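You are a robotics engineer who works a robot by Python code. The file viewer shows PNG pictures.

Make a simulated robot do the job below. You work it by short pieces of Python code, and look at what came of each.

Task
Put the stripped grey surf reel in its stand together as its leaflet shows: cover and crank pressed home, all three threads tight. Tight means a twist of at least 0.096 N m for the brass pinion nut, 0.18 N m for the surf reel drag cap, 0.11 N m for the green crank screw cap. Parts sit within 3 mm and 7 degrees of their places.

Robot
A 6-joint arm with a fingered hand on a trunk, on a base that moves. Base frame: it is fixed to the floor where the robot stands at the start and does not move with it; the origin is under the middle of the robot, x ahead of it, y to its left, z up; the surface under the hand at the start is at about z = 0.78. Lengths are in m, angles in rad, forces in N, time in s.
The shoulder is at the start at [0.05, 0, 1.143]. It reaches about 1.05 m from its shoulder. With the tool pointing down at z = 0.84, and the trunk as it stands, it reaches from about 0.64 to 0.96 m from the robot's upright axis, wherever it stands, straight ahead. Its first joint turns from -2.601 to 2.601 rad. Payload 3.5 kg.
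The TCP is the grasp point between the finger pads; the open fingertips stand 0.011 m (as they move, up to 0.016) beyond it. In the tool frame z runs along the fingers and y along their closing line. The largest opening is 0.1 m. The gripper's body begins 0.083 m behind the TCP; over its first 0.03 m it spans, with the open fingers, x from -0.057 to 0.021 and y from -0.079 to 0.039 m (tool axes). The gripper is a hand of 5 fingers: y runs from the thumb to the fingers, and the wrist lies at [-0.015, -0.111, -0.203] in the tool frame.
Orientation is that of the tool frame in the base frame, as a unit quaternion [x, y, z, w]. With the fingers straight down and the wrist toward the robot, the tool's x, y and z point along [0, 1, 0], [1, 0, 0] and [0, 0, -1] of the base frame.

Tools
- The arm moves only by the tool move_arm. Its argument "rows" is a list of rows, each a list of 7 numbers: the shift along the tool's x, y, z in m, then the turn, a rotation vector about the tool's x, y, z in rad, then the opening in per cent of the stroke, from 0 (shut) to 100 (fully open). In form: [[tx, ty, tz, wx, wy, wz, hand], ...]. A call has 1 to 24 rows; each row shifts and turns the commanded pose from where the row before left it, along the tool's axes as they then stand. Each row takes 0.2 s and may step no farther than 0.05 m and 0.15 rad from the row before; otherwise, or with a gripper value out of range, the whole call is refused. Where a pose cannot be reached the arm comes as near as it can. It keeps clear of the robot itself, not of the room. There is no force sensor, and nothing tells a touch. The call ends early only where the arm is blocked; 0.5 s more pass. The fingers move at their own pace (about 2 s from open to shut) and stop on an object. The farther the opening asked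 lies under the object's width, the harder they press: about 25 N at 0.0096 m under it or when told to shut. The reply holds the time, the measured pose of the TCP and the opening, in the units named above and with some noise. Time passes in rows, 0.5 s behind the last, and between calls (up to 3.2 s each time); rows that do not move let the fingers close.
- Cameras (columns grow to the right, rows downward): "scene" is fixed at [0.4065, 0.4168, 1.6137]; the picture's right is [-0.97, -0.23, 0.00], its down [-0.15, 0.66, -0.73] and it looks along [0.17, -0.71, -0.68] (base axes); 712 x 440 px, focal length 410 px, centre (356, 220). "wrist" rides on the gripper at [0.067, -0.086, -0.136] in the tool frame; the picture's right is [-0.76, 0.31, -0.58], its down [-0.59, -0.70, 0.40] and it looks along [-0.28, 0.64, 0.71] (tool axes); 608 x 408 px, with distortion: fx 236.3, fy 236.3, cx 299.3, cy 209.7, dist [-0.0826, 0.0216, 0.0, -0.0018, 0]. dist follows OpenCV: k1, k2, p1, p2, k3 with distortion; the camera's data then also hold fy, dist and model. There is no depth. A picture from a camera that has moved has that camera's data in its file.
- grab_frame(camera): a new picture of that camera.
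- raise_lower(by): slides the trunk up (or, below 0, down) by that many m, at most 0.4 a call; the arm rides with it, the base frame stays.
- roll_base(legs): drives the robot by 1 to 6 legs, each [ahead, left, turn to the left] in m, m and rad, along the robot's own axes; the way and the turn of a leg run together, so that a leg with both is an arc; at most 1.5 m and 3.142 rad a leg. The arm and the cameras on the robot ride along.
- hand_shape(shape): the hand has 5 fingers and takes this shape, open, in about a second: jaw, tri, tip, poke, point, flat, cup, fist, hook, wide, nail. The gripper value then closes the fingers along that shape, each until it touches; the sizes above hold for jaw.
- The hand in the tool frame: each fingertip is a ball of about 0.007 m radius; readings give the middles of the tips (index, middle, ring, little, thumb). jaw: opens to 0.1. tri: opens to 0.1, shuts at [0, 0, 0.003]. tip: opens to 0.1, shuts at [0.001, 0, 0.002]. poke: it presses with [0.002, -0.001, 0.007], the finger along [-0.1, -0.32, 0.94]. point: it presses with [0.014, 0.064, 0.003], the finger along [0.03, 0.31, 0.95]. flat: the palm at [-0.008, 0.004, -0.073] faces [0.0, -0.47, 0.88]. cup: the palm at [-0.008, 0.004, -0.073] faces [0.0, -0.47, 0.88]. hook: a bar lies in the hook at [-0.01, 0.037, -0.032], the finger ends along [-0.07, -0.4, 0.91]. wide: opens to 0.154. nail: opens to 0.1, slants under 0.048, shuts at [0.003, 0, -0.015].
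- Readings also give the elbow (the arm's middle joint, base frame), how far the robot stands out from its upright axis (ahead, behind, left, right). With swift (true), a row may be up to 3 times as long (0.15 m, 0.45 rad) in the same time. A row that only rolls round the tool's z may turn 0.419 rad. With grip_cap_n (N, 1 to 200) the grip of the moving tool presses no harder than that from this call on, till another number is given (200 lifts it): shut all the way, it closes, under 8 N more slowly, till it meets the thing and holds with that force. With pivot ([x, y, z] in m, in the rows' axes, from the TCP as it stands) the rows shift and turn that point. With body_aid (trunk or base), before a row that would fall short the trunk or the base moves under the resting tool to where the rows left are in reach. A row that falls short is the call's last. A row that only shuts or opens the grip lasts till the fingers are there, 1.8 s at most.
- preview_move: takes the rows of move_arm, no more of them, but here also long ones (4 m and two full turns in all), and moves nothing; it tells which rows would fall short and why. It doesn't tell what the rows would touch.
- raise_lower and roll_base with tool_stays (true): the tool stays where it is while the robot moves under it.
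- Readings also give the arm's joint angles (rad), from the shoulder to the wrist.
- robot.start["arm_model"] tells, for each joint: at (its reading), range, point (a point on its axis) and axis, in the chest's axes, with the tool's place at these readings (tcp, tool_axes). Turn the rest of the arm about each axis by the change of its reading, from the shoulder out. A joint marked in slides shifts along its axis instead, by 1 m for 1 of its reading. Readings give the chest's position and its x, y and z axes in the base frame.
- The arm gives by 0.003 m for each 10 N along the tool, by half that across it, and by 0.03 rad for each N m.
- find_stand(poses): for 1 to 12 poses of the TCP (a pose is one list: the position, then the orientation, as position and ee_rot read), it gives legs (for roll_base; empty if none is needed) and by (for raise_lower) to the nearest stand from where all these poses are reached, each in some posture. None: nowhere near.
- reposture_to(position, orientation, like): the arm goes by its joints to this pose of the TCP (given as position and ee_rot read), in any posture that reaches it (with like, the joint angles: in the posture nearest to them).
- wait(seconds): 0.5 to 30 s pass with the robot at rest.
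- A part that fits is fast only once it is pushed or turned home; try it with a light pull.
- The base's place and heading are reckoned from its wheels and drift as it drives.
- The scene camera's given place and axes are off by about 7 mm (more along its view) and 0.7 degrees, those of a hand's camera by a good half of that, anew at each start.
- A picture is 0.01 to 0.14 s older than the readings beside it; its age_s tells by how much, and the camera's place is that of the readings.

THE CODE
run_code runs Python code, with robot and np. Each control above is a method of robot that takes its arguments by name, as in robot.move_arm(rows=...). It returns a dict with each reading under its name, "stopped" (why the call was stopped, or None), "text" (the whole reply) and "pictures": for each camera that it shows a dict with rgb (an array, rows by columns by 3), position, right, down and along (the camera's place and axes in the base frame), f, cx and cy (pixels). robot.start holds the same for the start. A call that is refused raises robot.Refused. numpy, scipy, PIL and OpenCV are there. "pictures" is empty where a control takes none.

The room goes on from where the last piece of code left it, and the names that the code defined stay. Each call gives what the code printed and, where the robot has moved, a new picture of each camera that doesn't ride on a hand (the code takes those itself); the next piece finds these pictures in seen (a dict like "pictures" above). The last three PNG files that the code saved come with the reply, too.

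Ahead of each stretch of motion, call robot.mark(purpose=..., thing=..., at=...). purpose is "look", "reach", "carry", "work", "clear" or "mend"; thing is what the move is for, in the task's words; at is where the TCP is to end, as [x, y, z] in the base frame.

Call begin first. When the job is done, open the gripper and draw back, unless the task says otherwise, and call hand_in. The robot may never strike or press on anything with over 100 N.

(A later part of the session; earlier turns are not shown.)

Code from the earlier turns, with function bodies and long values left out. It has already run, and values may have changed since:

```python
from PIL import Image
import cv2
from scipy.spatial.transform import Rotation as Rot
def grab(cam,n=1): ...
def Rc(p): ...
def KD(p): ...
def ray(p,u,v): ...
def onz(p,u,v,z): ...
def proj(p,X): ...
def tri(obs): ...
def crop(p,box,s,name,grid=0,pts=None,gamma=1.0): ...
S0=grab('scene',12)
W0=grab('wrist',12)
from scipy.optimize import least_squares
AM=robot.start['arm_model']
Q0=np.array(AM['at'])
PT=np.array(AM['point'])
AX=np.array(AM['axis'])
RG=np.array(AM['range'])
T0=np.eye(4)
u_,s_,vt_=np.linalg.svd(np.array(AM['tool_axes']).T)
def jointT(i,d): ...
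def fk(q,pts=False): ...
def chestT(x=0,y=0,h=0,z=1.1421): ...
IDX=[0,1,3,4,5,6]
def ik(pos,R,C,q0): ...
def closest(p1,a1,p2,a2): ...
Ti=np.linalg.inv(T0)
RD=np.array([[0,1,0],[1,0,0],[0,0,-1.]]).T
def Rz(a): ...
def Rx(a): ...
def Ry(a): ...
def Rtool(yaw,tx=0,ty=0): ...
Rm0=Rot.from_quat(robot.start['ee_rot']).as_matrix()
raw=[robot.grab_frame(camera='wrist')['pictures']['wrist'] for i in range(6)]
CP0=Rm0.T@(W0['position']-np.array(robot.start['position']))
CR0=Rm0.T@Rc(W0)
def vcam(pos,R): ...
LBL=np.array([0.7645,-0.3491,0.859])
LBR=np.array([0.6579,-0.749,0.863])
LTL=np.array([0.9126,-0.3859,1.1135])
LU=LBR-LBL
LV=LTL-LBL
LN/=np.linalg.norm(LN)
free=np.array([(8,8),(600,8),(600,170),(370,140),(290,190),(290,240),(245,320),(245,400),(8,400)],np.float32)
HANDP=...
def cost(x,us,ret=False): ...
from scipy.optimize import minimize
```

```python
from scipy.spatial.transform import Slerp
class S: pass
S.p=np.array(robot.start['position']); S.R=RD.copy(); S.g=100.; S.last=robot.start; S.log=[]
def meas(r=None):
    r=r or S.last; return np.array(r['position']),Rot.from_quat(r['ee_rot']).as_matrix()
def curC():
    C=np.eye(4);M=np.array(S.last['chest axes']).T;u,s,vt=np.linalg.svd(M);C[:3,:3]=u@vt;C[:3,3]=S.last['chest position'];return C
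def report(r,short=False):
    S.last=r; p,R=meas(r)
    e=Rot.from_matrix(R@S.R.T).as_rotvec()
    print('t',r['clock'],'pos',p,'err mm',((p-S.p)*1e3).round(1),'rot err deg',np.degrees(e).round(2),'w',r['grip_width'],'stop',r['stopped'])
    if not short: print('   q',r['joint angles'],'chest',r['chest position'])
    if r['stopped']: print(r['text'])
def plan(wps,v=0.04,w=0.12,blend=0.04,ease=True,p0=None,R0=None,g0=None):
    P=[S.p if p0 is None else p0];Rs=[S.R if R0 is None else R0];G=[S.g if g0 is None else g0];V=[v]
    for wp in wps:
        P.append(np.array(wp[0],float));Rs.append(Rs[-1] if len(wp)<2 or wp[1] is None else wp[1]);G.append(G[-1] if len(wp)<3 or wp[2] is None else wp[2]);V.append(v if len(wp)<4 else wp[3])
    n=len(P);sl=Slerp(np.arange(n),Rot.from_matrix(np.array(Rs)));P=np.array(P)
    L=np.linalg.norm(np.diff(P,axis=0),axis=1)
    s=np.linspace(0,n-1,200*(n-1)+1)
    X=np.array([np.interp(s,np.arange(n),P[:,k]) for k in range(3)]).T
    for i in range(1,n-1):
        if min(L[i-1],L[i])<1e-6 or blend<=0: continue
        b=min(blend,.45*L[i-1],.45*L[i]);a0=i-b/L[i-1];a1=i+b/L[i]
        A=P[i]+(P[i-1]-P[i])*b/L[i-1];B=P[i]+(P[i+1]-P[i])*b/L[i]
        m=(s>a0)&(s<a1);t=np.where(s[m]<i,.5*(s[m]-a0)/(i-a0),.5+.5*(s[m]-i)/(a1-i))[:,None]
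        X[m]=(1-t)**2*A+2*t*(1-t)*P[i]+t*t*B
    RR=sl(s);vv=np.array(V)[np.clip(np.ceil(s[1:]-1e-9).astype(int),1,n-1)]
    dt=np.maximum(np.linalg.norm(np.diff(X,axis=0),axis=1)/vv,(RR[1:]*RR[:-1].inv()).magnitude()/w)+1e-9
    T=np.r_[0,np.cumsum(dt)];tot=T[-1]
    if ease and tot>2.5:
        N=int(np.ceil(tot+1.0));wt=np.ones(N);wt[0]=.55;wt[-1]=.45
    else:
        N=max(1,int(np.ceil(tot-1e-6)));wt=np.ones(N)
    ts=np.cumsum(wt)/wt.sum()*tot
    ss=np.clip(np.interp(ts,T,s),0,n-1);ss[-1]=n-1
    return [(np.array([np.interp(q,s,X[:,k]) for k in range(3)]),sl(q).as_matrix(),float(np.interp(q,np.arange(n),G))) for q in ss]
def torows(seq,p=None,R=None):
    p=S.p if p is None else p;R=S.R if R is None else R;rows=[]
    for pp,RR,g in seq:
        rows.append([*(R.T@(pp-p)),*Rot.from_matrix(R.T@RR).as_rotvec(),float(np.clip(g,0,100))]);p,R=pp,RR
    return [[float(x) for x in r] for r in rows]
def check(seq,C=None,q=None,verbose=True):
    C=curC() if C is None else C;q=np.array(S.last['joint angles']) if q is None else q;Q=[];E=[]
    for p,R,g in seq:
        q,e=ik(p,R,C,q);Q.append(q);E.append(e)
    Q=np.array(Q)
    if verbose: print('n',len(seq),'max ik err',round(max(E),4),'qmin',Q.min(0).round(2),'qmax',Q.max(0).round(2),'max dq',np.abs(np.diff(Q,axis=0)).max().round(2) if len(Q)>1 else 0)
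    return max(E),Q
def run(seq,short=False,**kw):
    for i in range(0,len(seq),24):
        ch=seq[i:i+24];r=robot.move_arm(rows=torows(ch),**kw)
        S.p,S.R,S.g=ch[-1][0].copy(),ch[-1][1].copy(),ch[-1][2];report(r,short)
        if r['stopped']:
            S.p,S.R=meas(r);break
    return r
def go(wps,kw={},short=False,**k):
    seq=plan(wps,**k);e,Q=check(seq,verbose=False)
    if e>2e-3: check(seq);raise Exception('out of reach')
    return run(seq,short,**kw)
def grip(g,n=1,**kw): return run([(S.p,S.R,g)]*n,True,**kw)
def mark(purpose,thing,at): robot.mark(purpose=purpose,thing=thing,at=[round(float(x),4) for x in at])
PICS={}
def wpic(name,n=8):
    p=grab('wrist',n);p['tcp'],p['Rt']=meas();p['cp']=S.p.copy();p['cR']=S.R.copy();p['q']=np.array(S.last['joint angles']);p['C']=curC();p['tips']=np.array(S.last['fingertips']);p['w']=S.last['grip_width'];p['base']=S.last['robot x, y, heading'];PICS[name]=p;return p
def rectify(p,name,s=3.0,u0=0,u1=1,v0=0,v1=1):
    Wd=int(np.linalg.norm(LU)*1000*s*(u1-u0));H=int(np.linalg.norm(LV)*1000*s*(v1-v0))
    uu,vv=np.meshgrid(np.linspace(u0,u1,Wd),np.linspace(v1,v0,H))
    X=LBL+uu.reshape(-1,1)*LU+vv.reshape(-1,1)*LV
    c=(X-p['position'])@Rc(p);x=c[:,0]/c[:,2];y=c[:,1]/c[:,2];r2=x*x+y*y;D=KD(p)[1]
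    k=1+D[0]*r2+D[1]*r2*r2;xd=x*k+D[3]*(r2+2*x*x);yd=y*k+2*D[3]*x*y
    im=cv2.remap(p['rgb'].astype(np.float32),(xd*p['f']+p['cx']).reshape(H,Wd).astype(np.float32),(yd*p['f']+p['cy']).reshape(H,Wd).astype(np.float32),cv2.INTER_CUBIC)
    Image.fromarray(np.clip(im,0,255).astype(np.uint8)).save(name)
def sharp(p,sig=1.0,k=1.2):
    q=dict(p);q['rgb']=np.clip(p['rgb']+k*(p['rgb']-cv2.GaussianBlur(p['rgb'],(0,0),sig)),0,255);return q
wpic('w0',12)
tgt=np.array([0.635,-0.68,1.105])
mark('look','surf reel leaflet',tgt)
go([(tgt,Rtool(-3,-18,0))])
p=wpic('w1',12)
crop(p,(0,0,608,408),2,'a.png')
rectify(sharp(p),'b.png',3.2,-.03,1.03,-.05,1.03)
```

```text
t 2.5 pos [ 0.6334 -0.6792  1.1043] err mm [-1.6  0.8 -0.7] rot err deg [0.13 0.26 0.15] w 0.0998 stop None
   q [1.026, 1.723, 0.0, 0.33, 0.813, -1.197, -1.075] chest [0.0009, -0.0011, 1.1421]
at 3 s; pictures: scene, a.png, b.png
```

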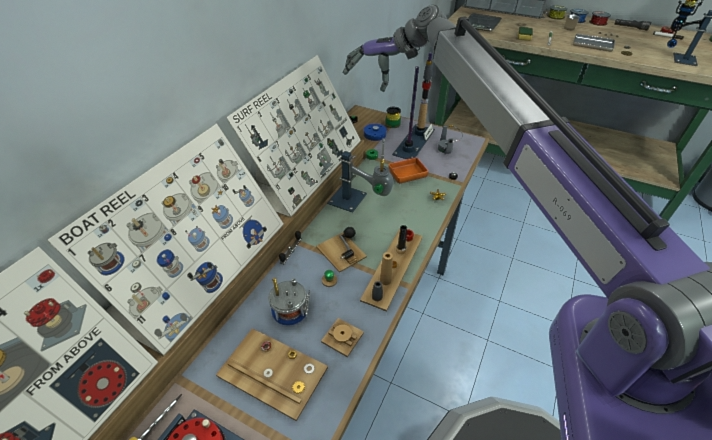

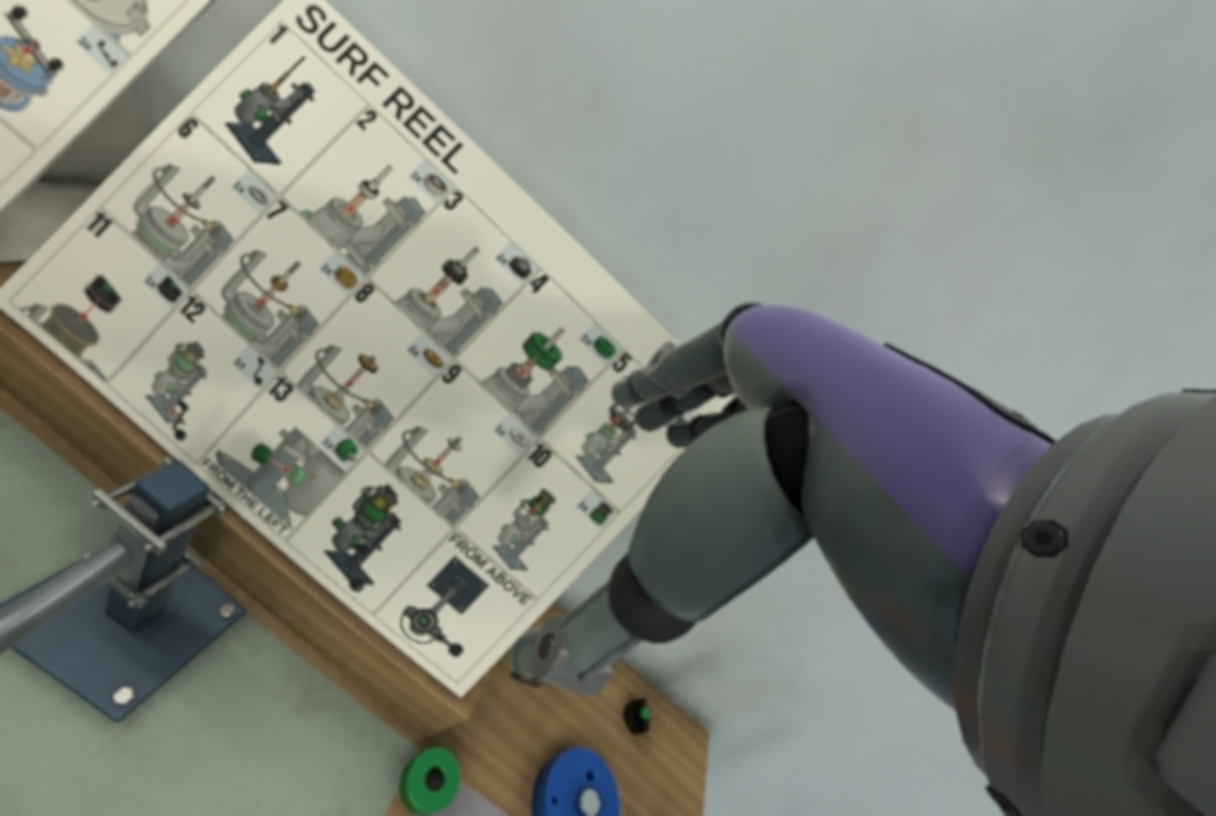

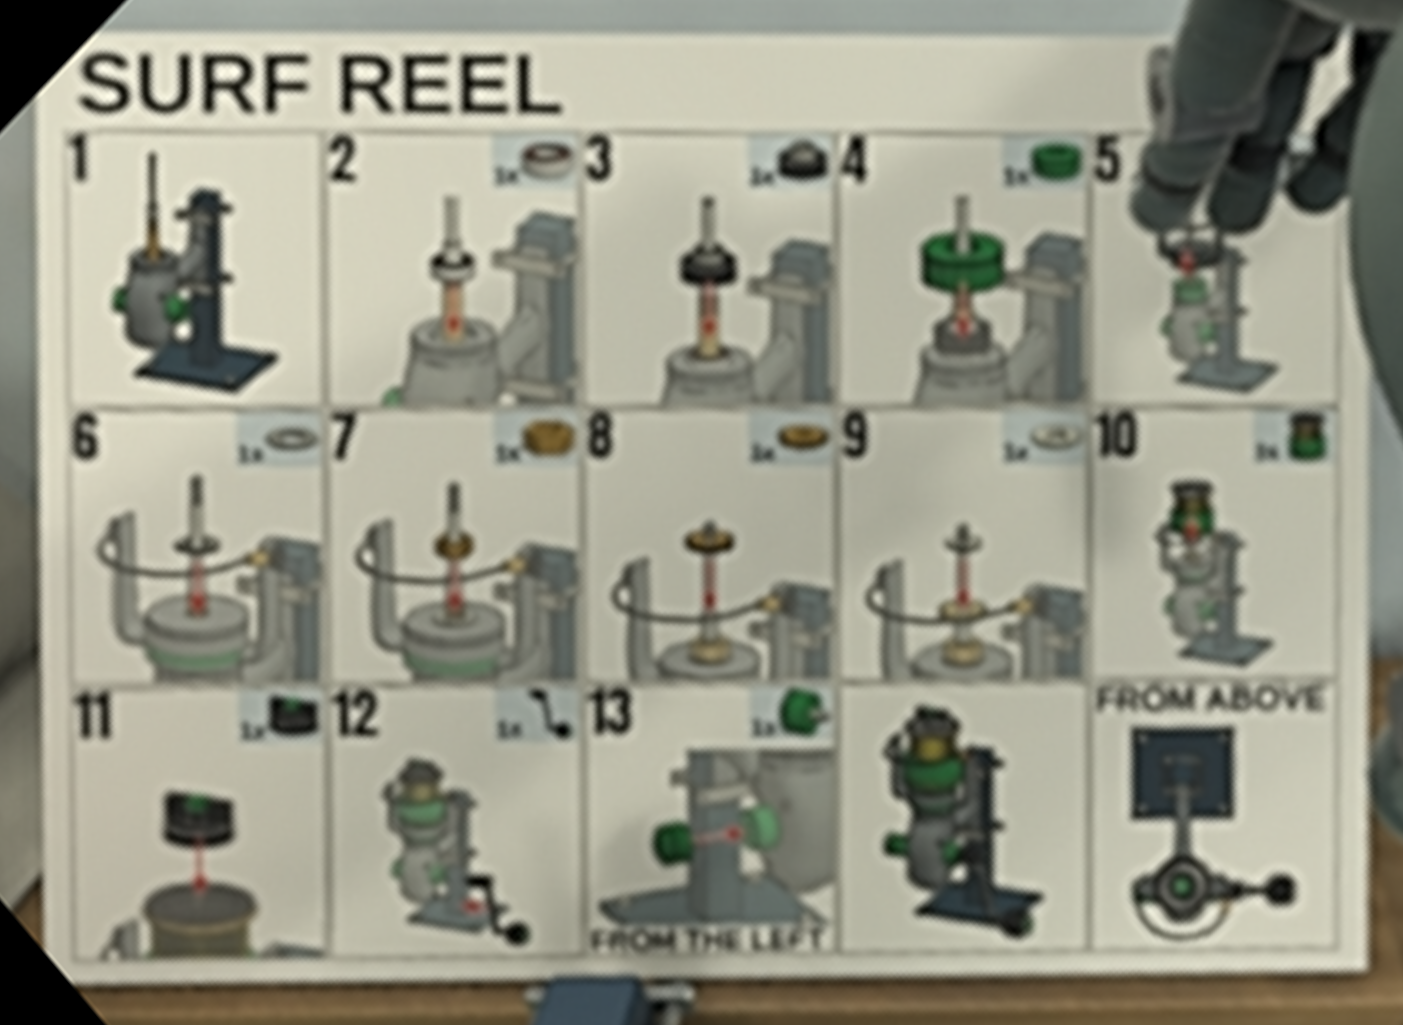

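```python
p=wpic('w1',30)
rectify(sharp(p,1.1,1.8),'a.png',7,.15,.62,-.0,.32)
rectify(sharp(p,1.1,1.8),'b.png',7,.58,1.0,-.0,.62)
rectify(sharp(p,1.1,1.8),'c.png',5.5,.0,.62,.28,.92)
```

```text
at 3 s; pictures: a.png, b.png, c.png
```

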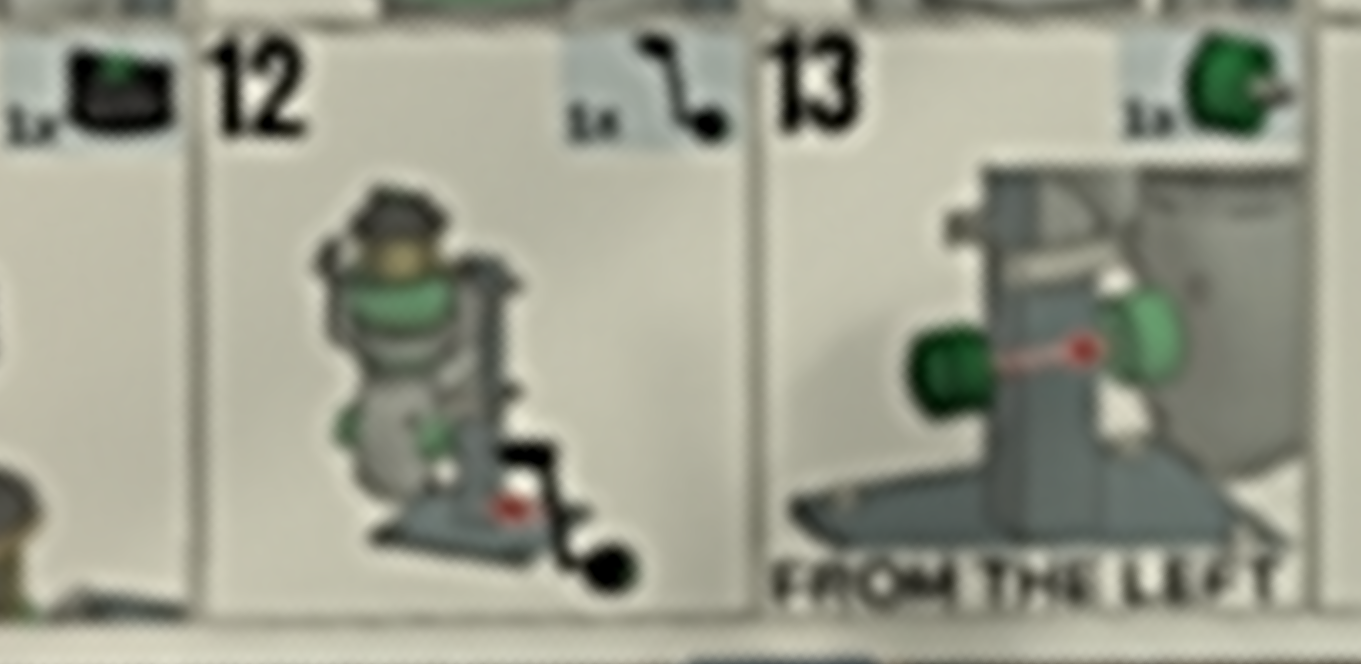

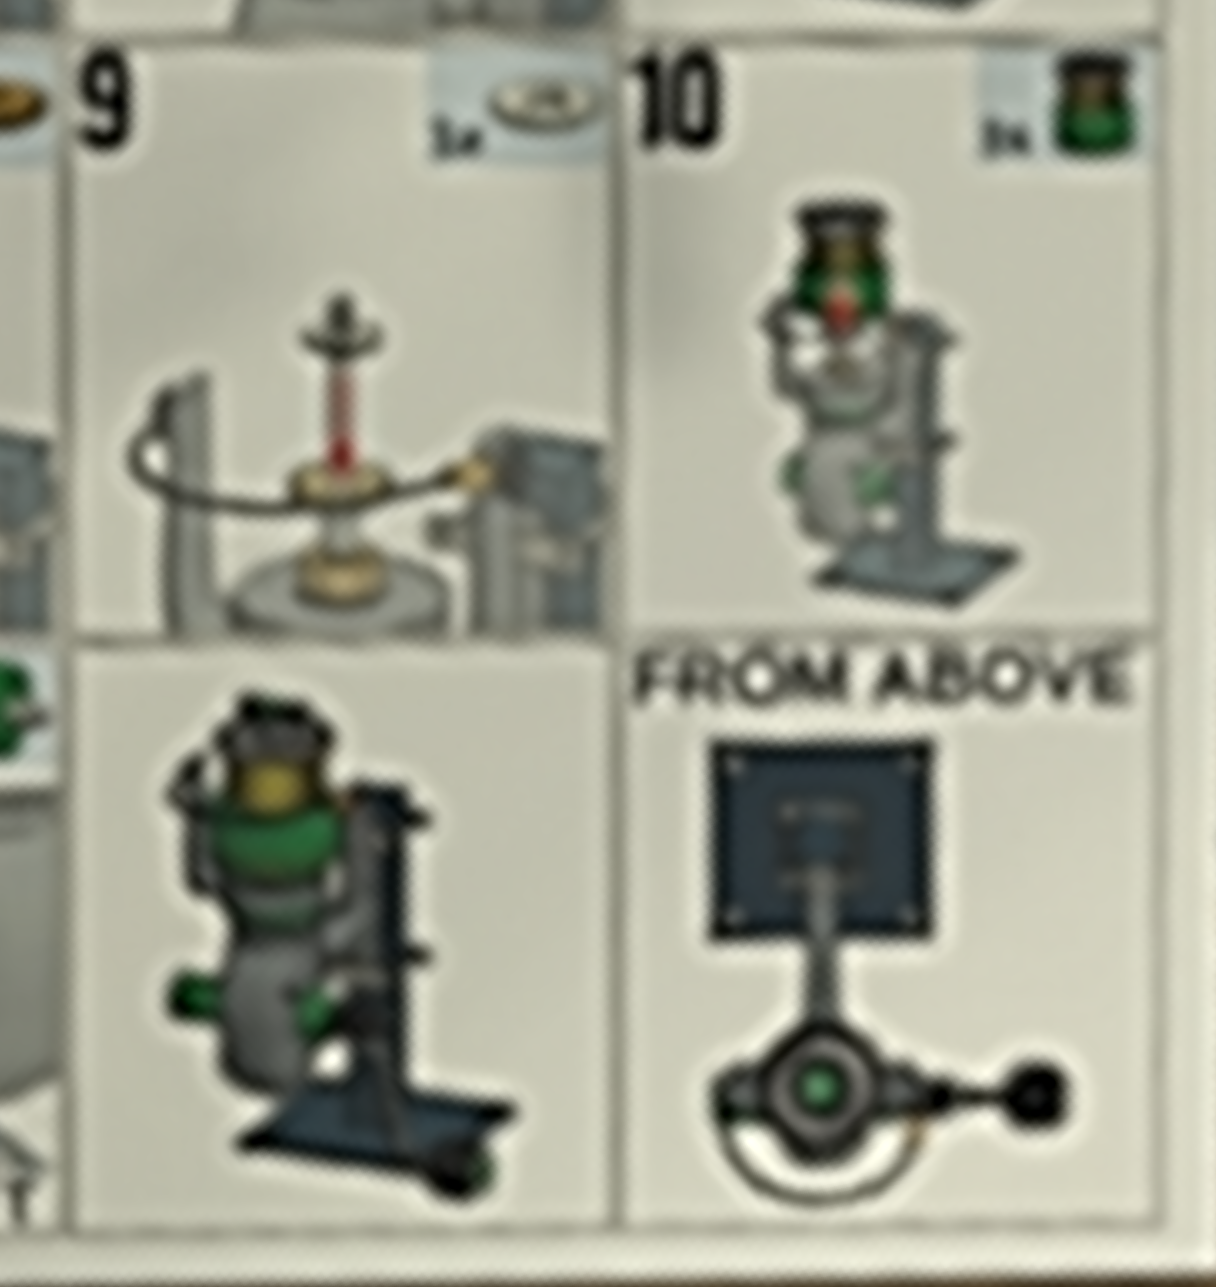

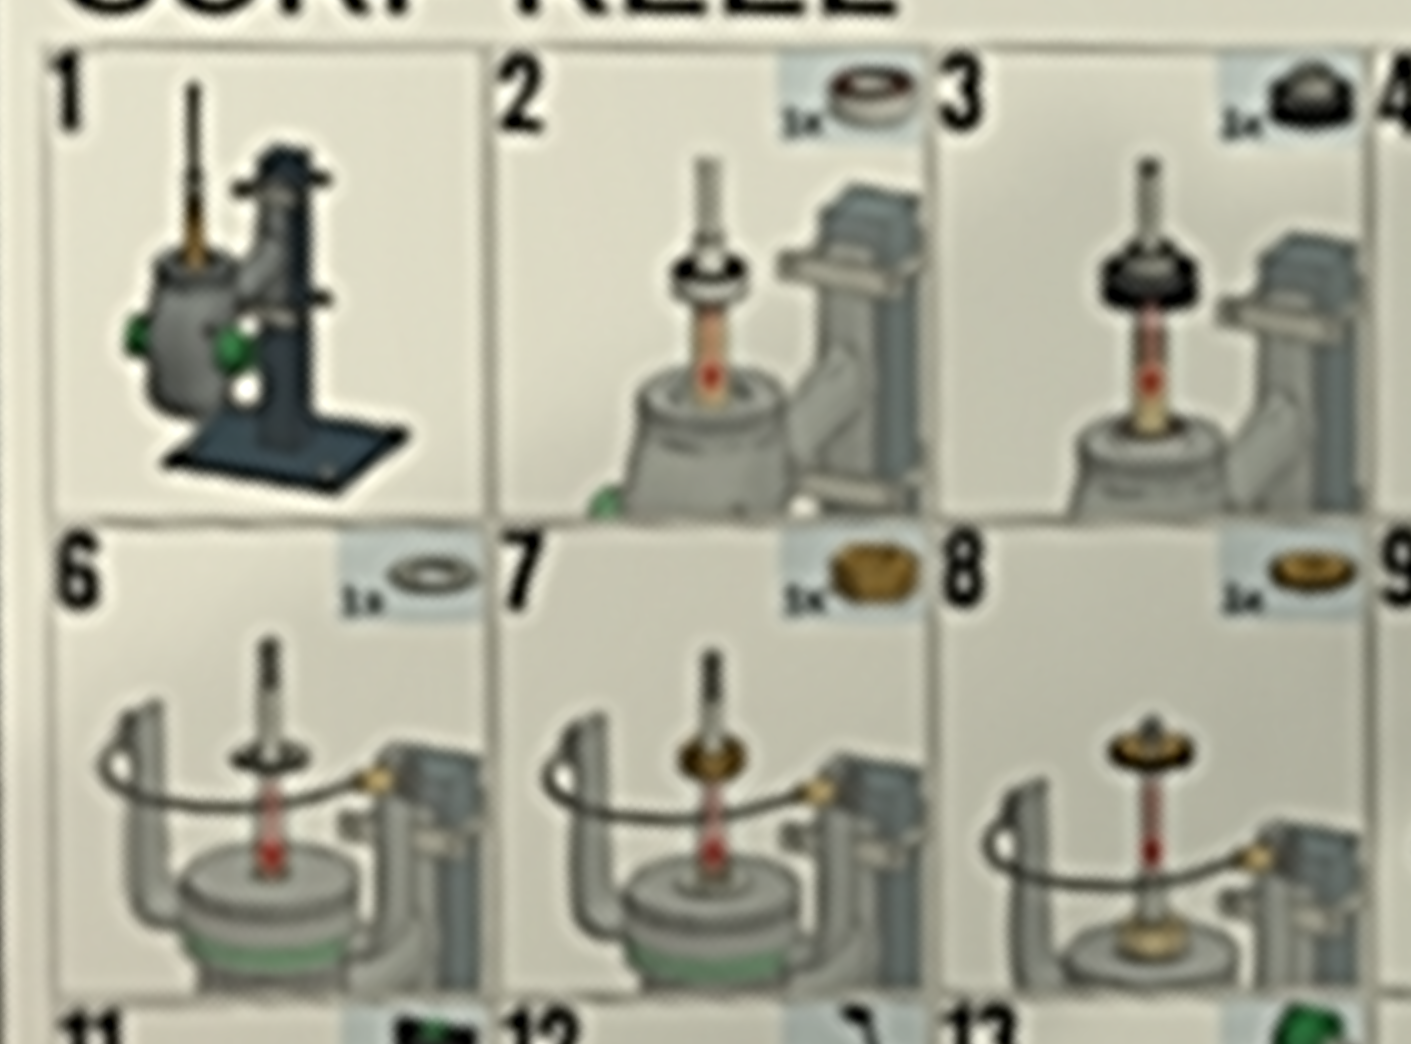

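```python
S1=grab('scene',12)
crop(S1,(330,0,530,170),6,'a.png',grid=20)
crop(W0,(190,270,470,408),4.5,'b.png',grid=20)
crop(S1,(420,0,712,300),4,'c.png',grid=20)
```

```text
at 3 s; pictures: a.png, b.png, c.png
```

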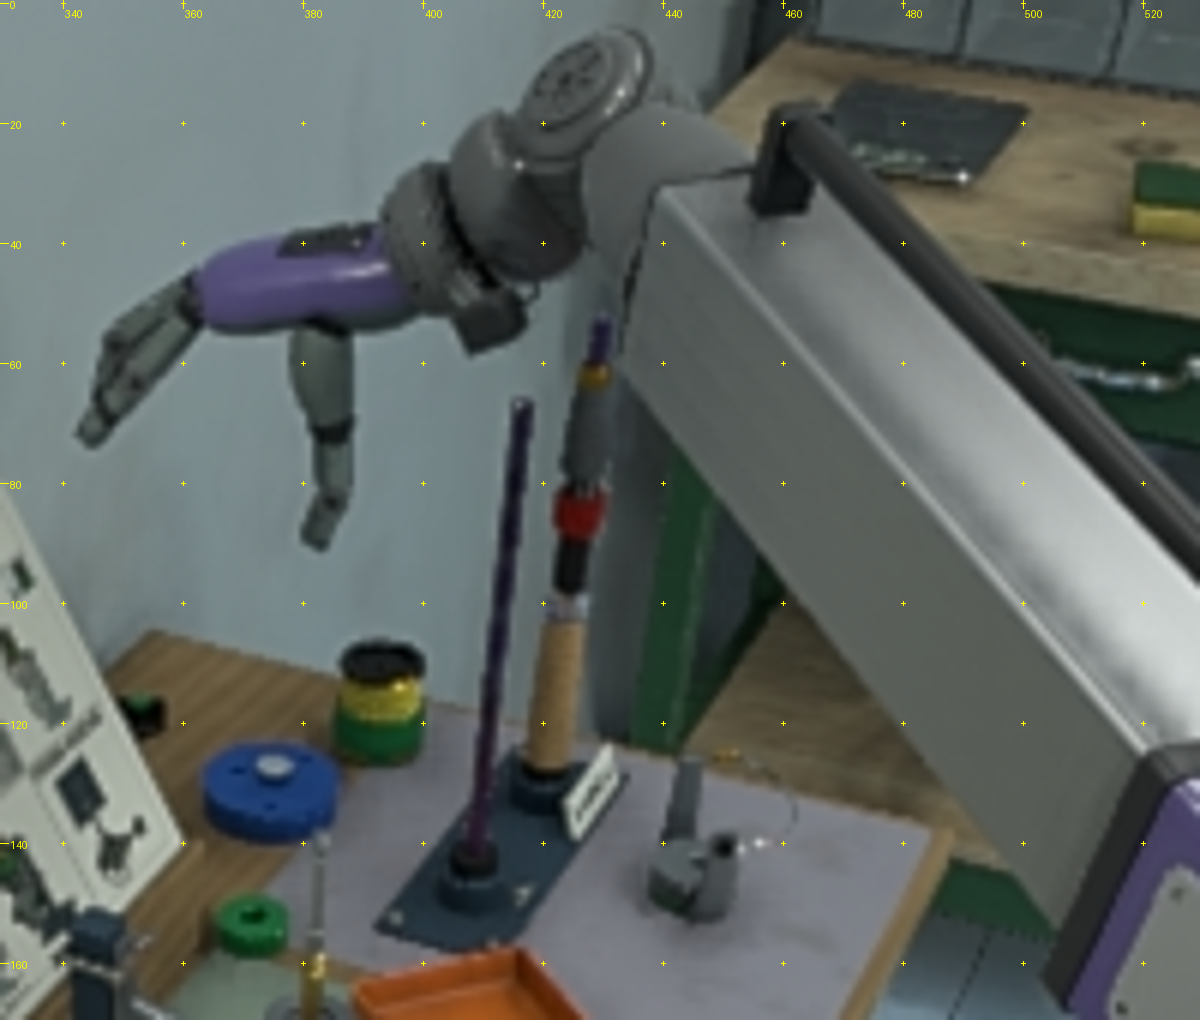

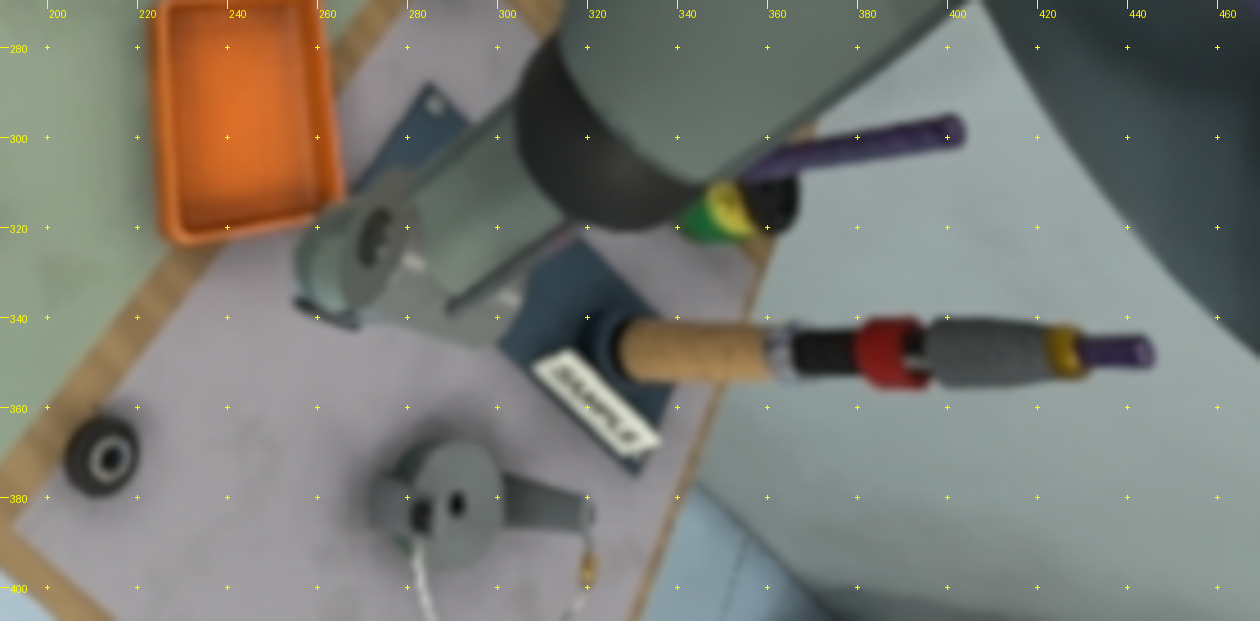

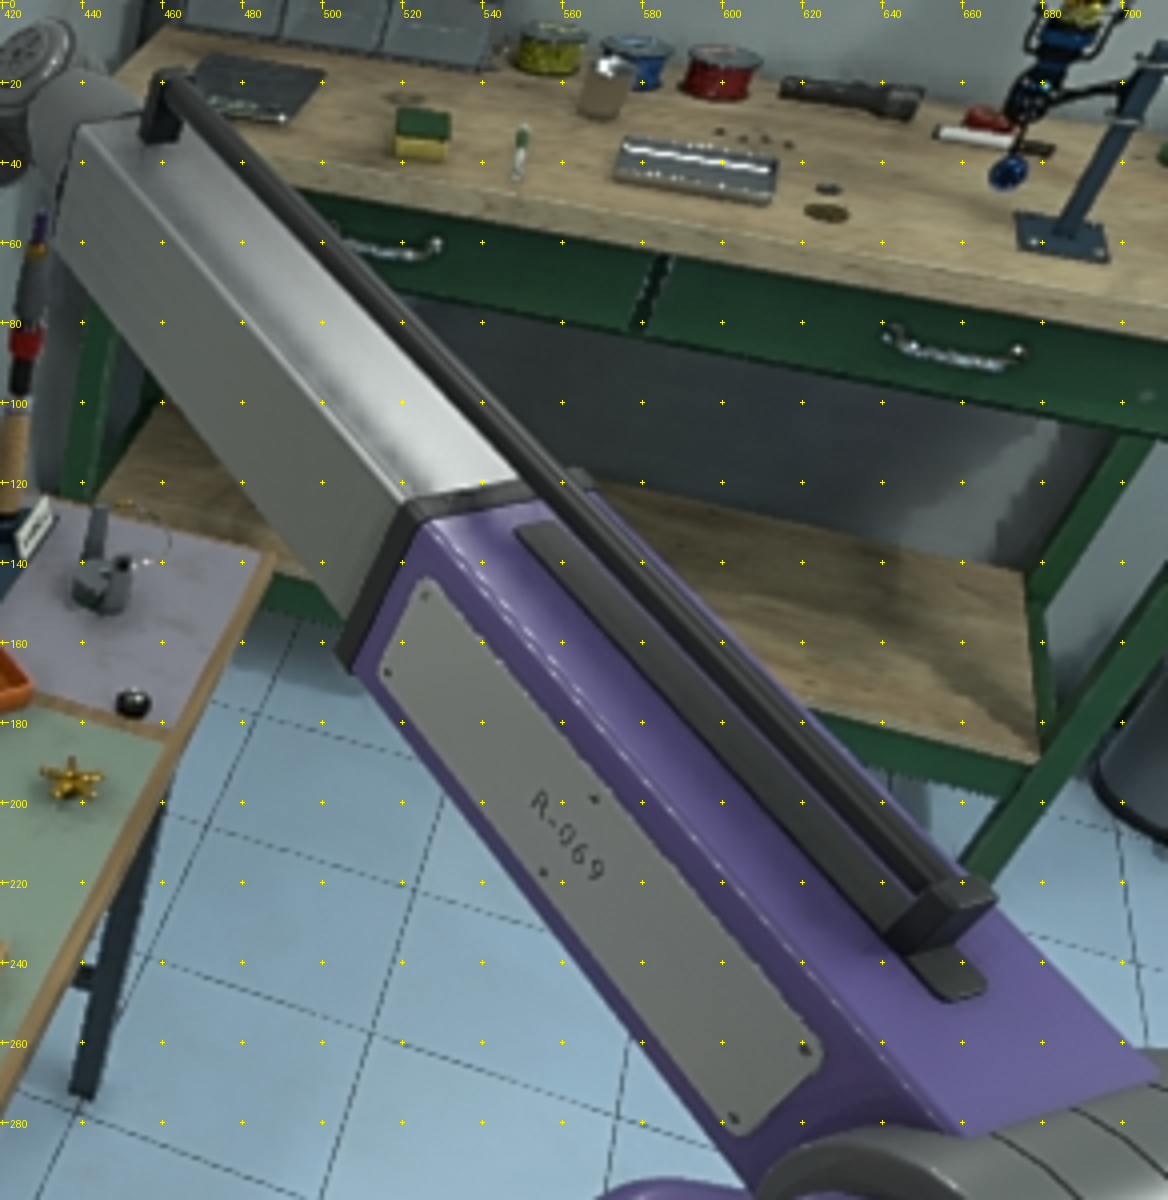

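```python
TH=np.radians(-14.0);E1=np.array([np.cos(TH),np.sin(TH),0]);E2=np.array([-np.sin(TH),np.cos(TH),0]);EZ=np.array([0,0,1.])
def ab(X): X=np.array(X);return np.array([X@E1,X@E2,X[2]])
def xyz(a,b,z): return a*E1+b*E2+z*EZ
for nm,a,b in [('rodAtop',(416.5,66.5),(401,298.5)),('rodBtop',(429.7,52.5),(444.5,347.5)),('spooltop',(393.3,109.5),(362,314)),('clutch',(452.8,173.7),(214,371)),('rotorarmR',(444.5,126.5),(320,383.5)),('rotorarmL',(450.3,140),(283,384)),('roller',(450.7,125.3),(320,395))]:
    X,e=tri([(S0,*a),(W0,*b)]);print(nm,X,ab(X),e)
W1=PICS['w1']
for nm,a,b in [('dragcap',(353,116),(322.5,357)),('cover',(371.7,152),(217.5,390)),('blue',(375.2,127),(295,401))]:
    X,e=tri([(S0,*a),(W1,*b)]);print(nm,X,ab(X),e)
for nm,u,v,z in[('tableleg',440,274,0),('greenleg',655,228,0),('greentopedge',600,59,.85),('greentopedge2',705,77,.85),('tabcorner',488,138,.78),('tabcornerB',355,104.5,.78),('edge',337,428,.78)]:
    X=onz(S0,u,v,z);print(nm,X,ab(X))
print(ab(LBL),ab(LBR),ab(LTL))
```

```text
rodAtop [ 0.5022 -0.8296  1.096 ] [ 0.688  -0.6835  1.096 ] [array([0.86, 2.23]), array([ 4.49, -2.2 ])]
rodBtop [ 0.4736 -0.9382  1.1   ] [ 0.6865 -0.7958  1.1   ] [array([0.61, 2.39]), array([ 4.98, -1.54])]
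spooltop [ 0.5855 -1.0087  0.85  ] [ 0.8121 -0.837   0.85  ] [array([1.32, 1.69]), array([ 2.39, -1.96])]
clutch [ 0.3423 -0.7157  0.8067] [ 0.5053 -0.6116  0.8067] [array([0.04, 0.01]), array([ 0.05, -0.09])]
rotorarmR [ 0.3906 -0.9005  0.8701] [ 0.5968 -0.7792  0.8701] [array([0.38, 0.17]), array([ 0.4 , -0.73])]
rotorarmL [ 0.3652 -0.8225  0.8662] [ 0.5533 -0.7098  0.8662] [array([0.35, 0.12]), array([ 0.36, -0.71])]
roller [ 0.3712 -0.8992  0.8786] [ 0.5777 -0.7827  0.8786] [array([0.12, 0.05]), array([ 0.12, -0.24])]
dragcap [ 0.7372 -0.9791  0.8219] [ 0.9522 -0.7717  0.8219] [array([1.23, 1.1 ]), array([ 1.49, -2.82])]
cover [ 0.6233 -0.773   0.8109] [ 0.7918 -0.5992  0.8109] [array([0.78, 0.28]), array([ 0.85, -2.22])]
blue [ 0.6367 -0.9022  0.834 ] [ 0.836  -0.7214  0.834 ] [array([0.8 , 0.35]), array([ 0.6 , -2.23])]
tableleg [ 0.2928 -0.9749  0.    ] [ 0.52   -0.8751  0.    ]
greenleg [-0.8654 -1.5867  0.    ] [-0.4558 -1.7489  0.    ]
greentopedge [-0.2796 -1.7283  0.85  ] [ 0.1468 -1.7446  0.85  ]
greentopedge2 [-0.687  -1.6181  0.85  ] [-0.2751 -1.7362  0.85  ]
tabcorner [ 0.2231 -1.0127  0.78  ] [ 0.4614 -0.9286  0.78  ]
tabcornerB [ 0.7763 -1.1591  0.78  ] [ 1.0336 -0.9369  0.78  ]
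edge [0.5111 0.1281 0.78  ] [0.465  0.2479 0.78  ]
[ 0.8262 -0.1538  0.859 ] [ 0.8196 -0.5676  0.863 ] [ 0.9788 -0.1537  1.1135]
at 3 s; pictures: none, as the robot has not moved
```

```python
mark('reach','bearing',[0.709,0.0,0.80])
r=robot.roll_base(legs=[[-0.123,-0.29,0.0]],tool_stays=True);report(r);print(r['robot x, y, heading'])
r=robot.hand_shape(shape='nail');report(r);print(r['fingertips'])
p=wpic('w2',10)
crop(p,(0,0,608,408),2,'a.png')
S2=grab('scene',10)
crop(S2,(330,0,450,110),9,'b.png',grid=20)
```

```text
t 9.4 pos [ 0.6306 -0.6791  1.1049] err mm [-4.4  0.9 -0.1] rot err deg [-0.    0.26 -0.04] w 0.0998 stop None
   q [0.635, 1.754, 0.0, 0.199, 0.578, -0.97, -0.717] chest [-0.1232, -0.2881, 1.1419]
[-0.124, -0.2906, -0.002]
t 10.3 pos [ 0.6306 -0.6786  1.105 ] err mm [-4.4  1.4  0. ] rot err deg [-0.    0.26 -0.04] w 0.1 stop None
   q [0.635, 1.754, 0.0, 0.199, 0.578, -0.97, -0.717] chest [-0.1231, -0.2876, 1.1419]
[[0.0005, 0.0553, -0.0016], [-0.0091, -0.01, -0.0297], [-0.024, -0.0148, -0.0361], [-0.0351, -0.0131, -0.0404], [-0.0003, -0.058, 0.0034]]
at 10 s; pictures: scene, a.png, b.png
```

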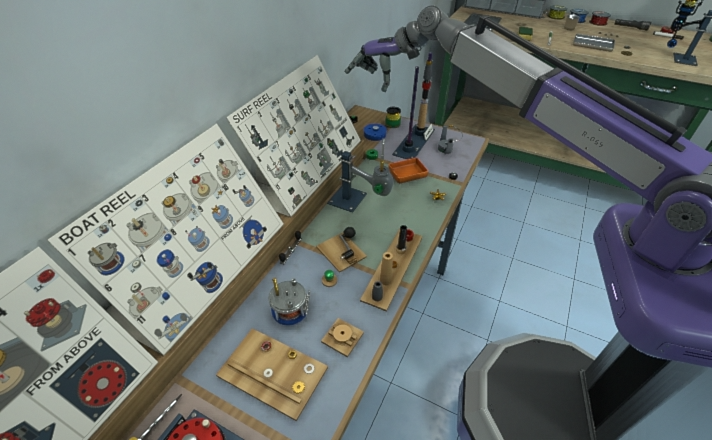

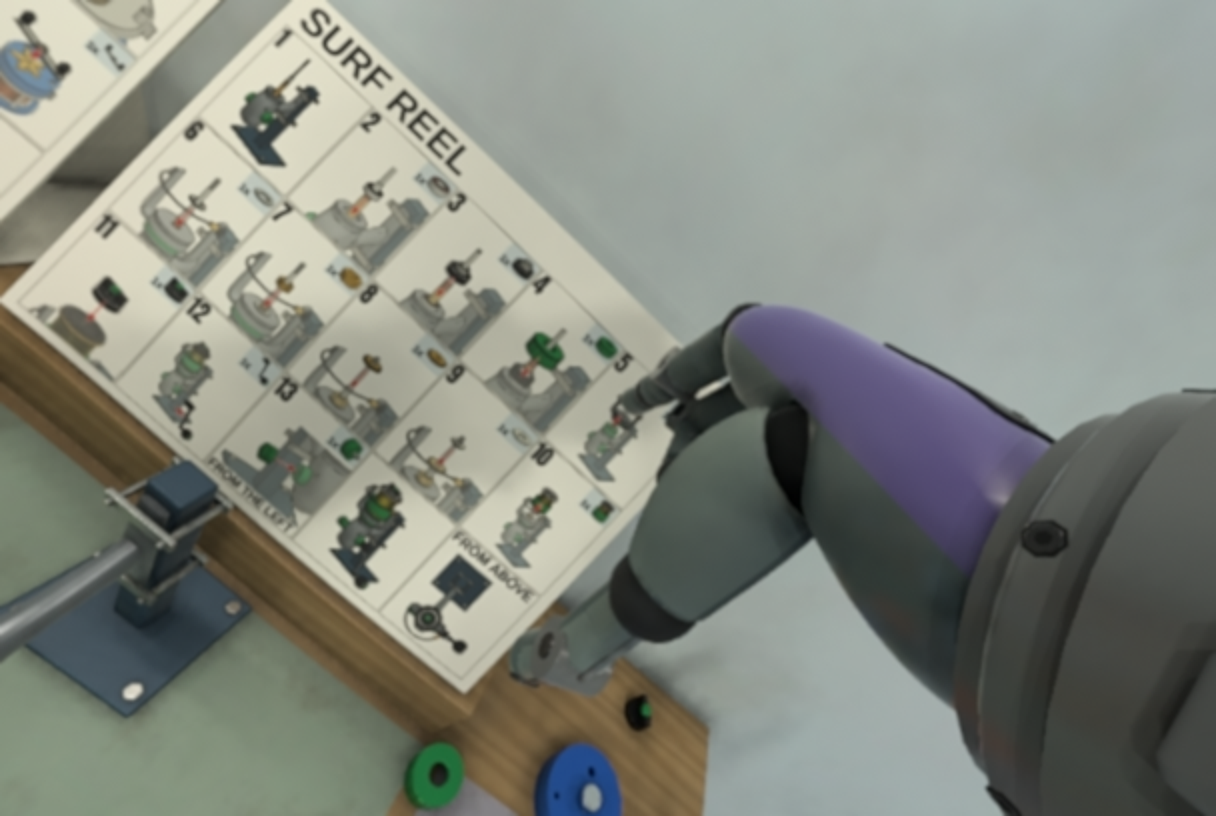

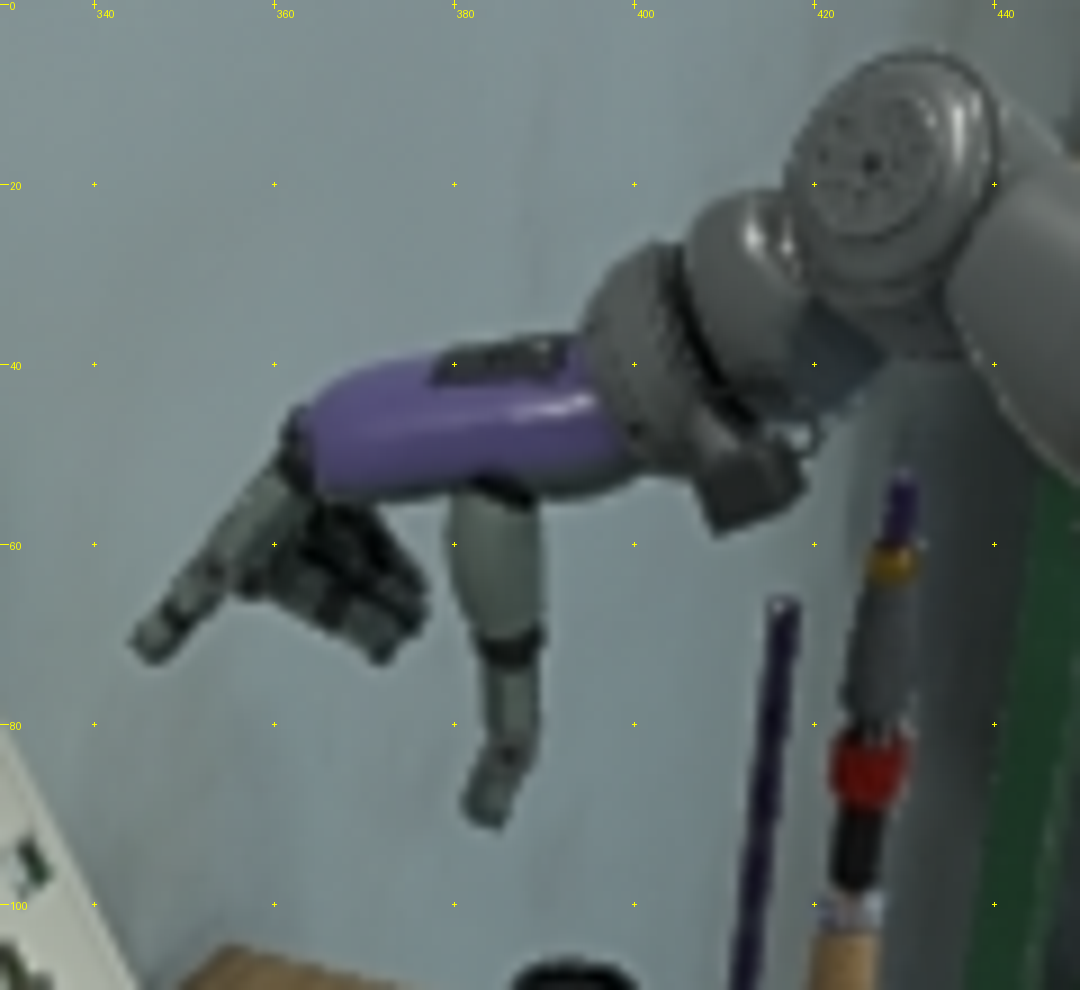

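```python
S.p=np.array([0.6316,-0.6795,1.105])
mark('reach','bearing',[0.709,0.0,0.80])
go([(xyz(.70,-.44,1.075),Rtool(-14,0,0),32)])
print(S.last['fingertips'])
p=wpic('w3',10)
crop(p,(0,0,608,408),2,'a.png')
S3=grab('scene',10)
crop(S3,(320,20,450,210),6,'b.png',grid=20)
crop(sharp(p),(40,170,360,408),4,'c.png',grid=20)
```

```text
t 11.8 pos [ 0.5731 -0.5963  1.0762] err mm [ 0.3 -0.   1.2] rot err deg [-0.05  0.25 -0.22] w 0.0377 stop None
   q [0.501, 1.792, 0.0, 0.147, 0.162, -1.171, -0.269] chest [-0.1245, -0.2898, 1.1412]
[[0.002, 0.0258, -0.0139], [-0.009, -0.0113, -0.0326], [-0.0227, -0.016, -0.0412], [-0.0332, -0.0157, -0.0487], [0.0017, -0.0268, -0.0141]]
at 12 s; pictures: scene, a.png, b.png, c.png
```

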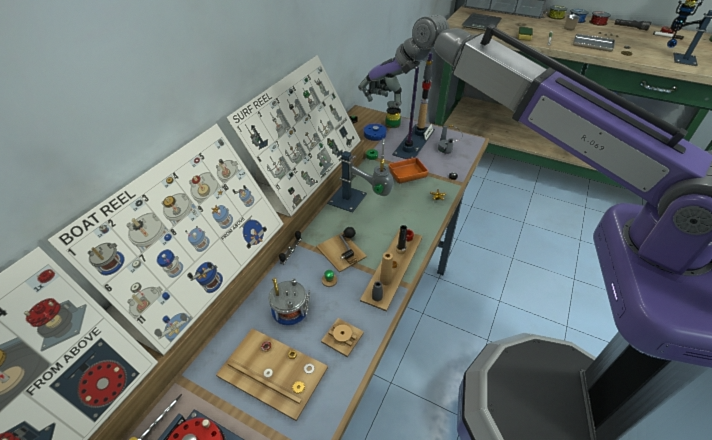

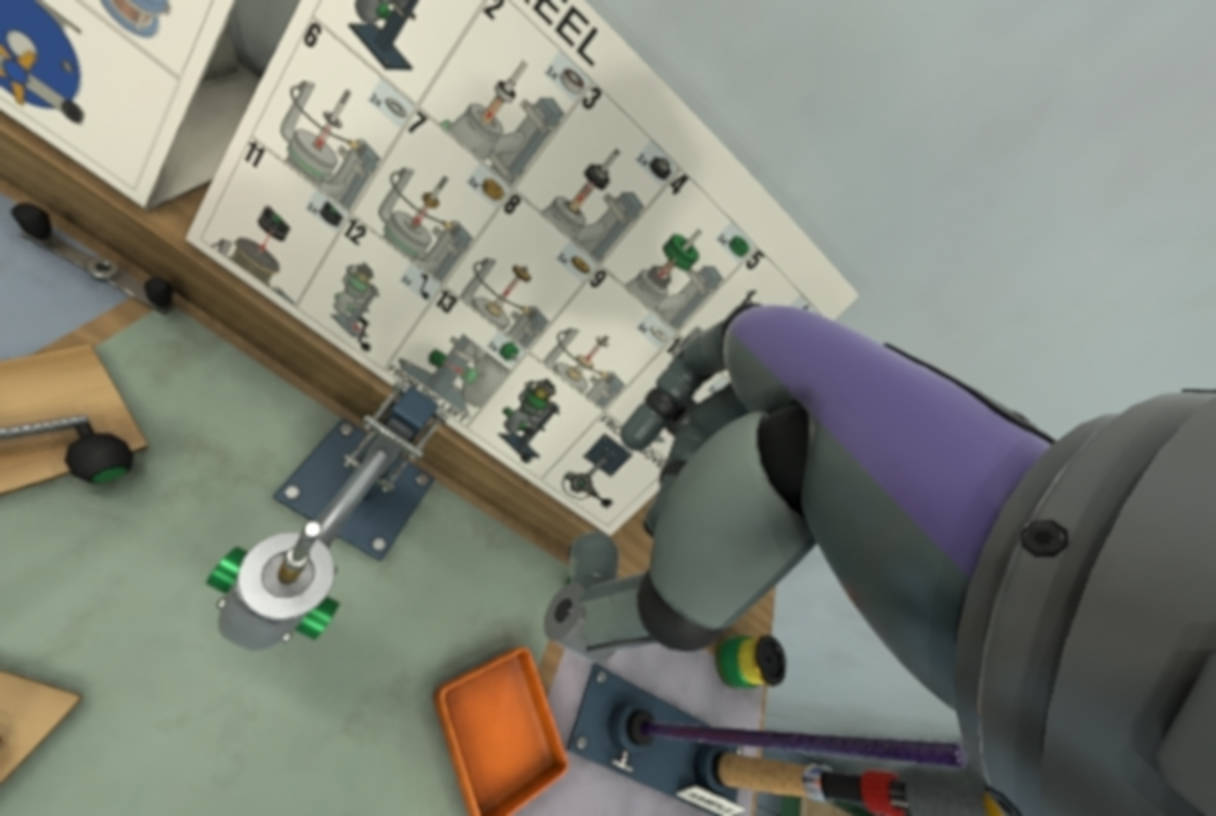

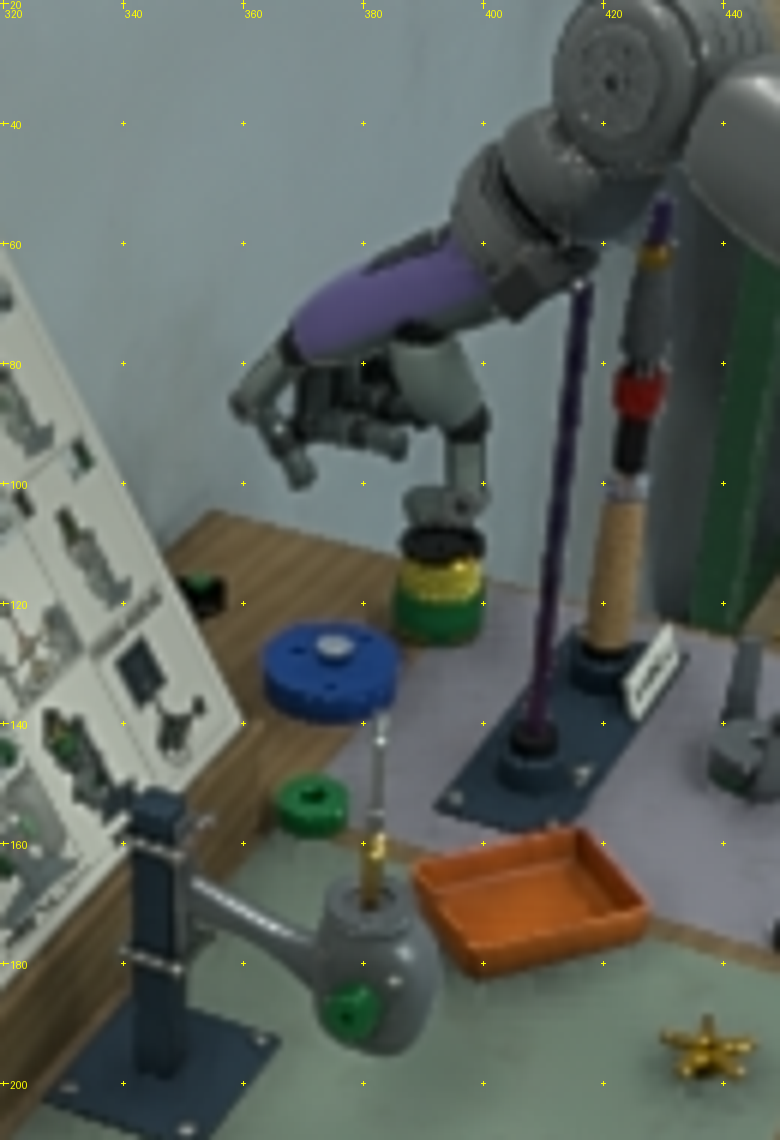

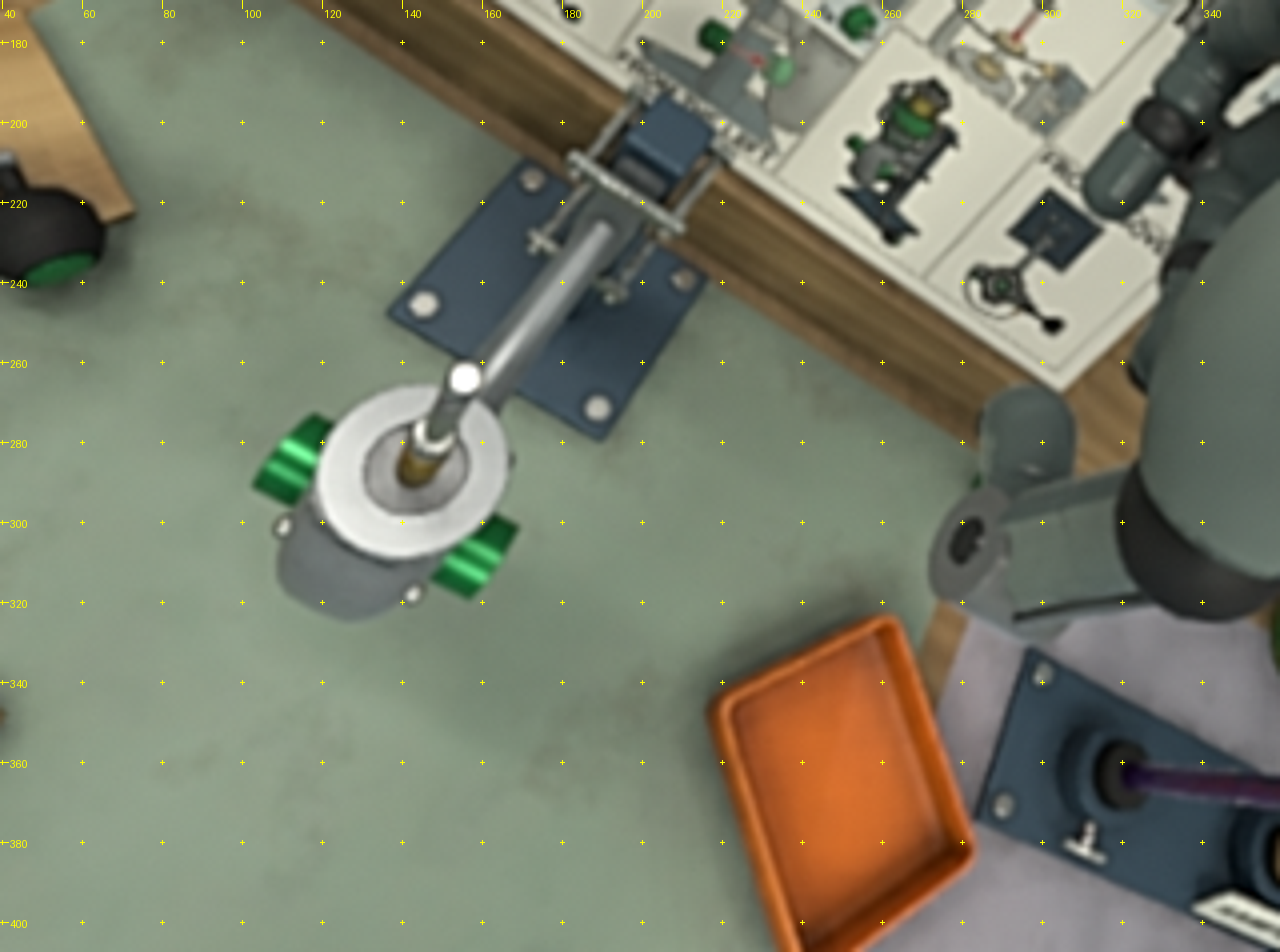

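```python
go([(xyz(.66,-.25,1.075),Rtool(-5,0,0),32),(xyz(.66,.11,.945),Rtool(25,0,0),32)],blend=.08)
print(S.last['fingertips'])
p=wpic('w4',10)
crop(p,(0,0,608,408),2,'a.png')
crop(sharp(p),(60,120,360,380),4,'c.png',grid=20)
S4=grab('scene',10)
crop(S4,(220,130,400,330),6,'b.png',grid=20)
```

```text
t 16.3 pos [ 0.6653 -0.0526  0.9453] err mm [-1.7  0.3  0.3] rot err deg [-0.26  0.44  0.  ] w 0.0318 stop None
   q [-0.265, 1.581, 0.0, 0.19, 0.127, -0.955, -0.211] chest [-0.1235, -0.2874, 1.1422]
[[0.0023, 0.0234, -0.0136], [-0.0093, -0.0121, -0.0323], [-0.0233, -0.016, -0.0408], [-0.0344, -0.0161, -0.0482], [0.003, -0.0243, -0.0146]]
at 16 s; pictures: scene, a.png, c.png, b.png
```

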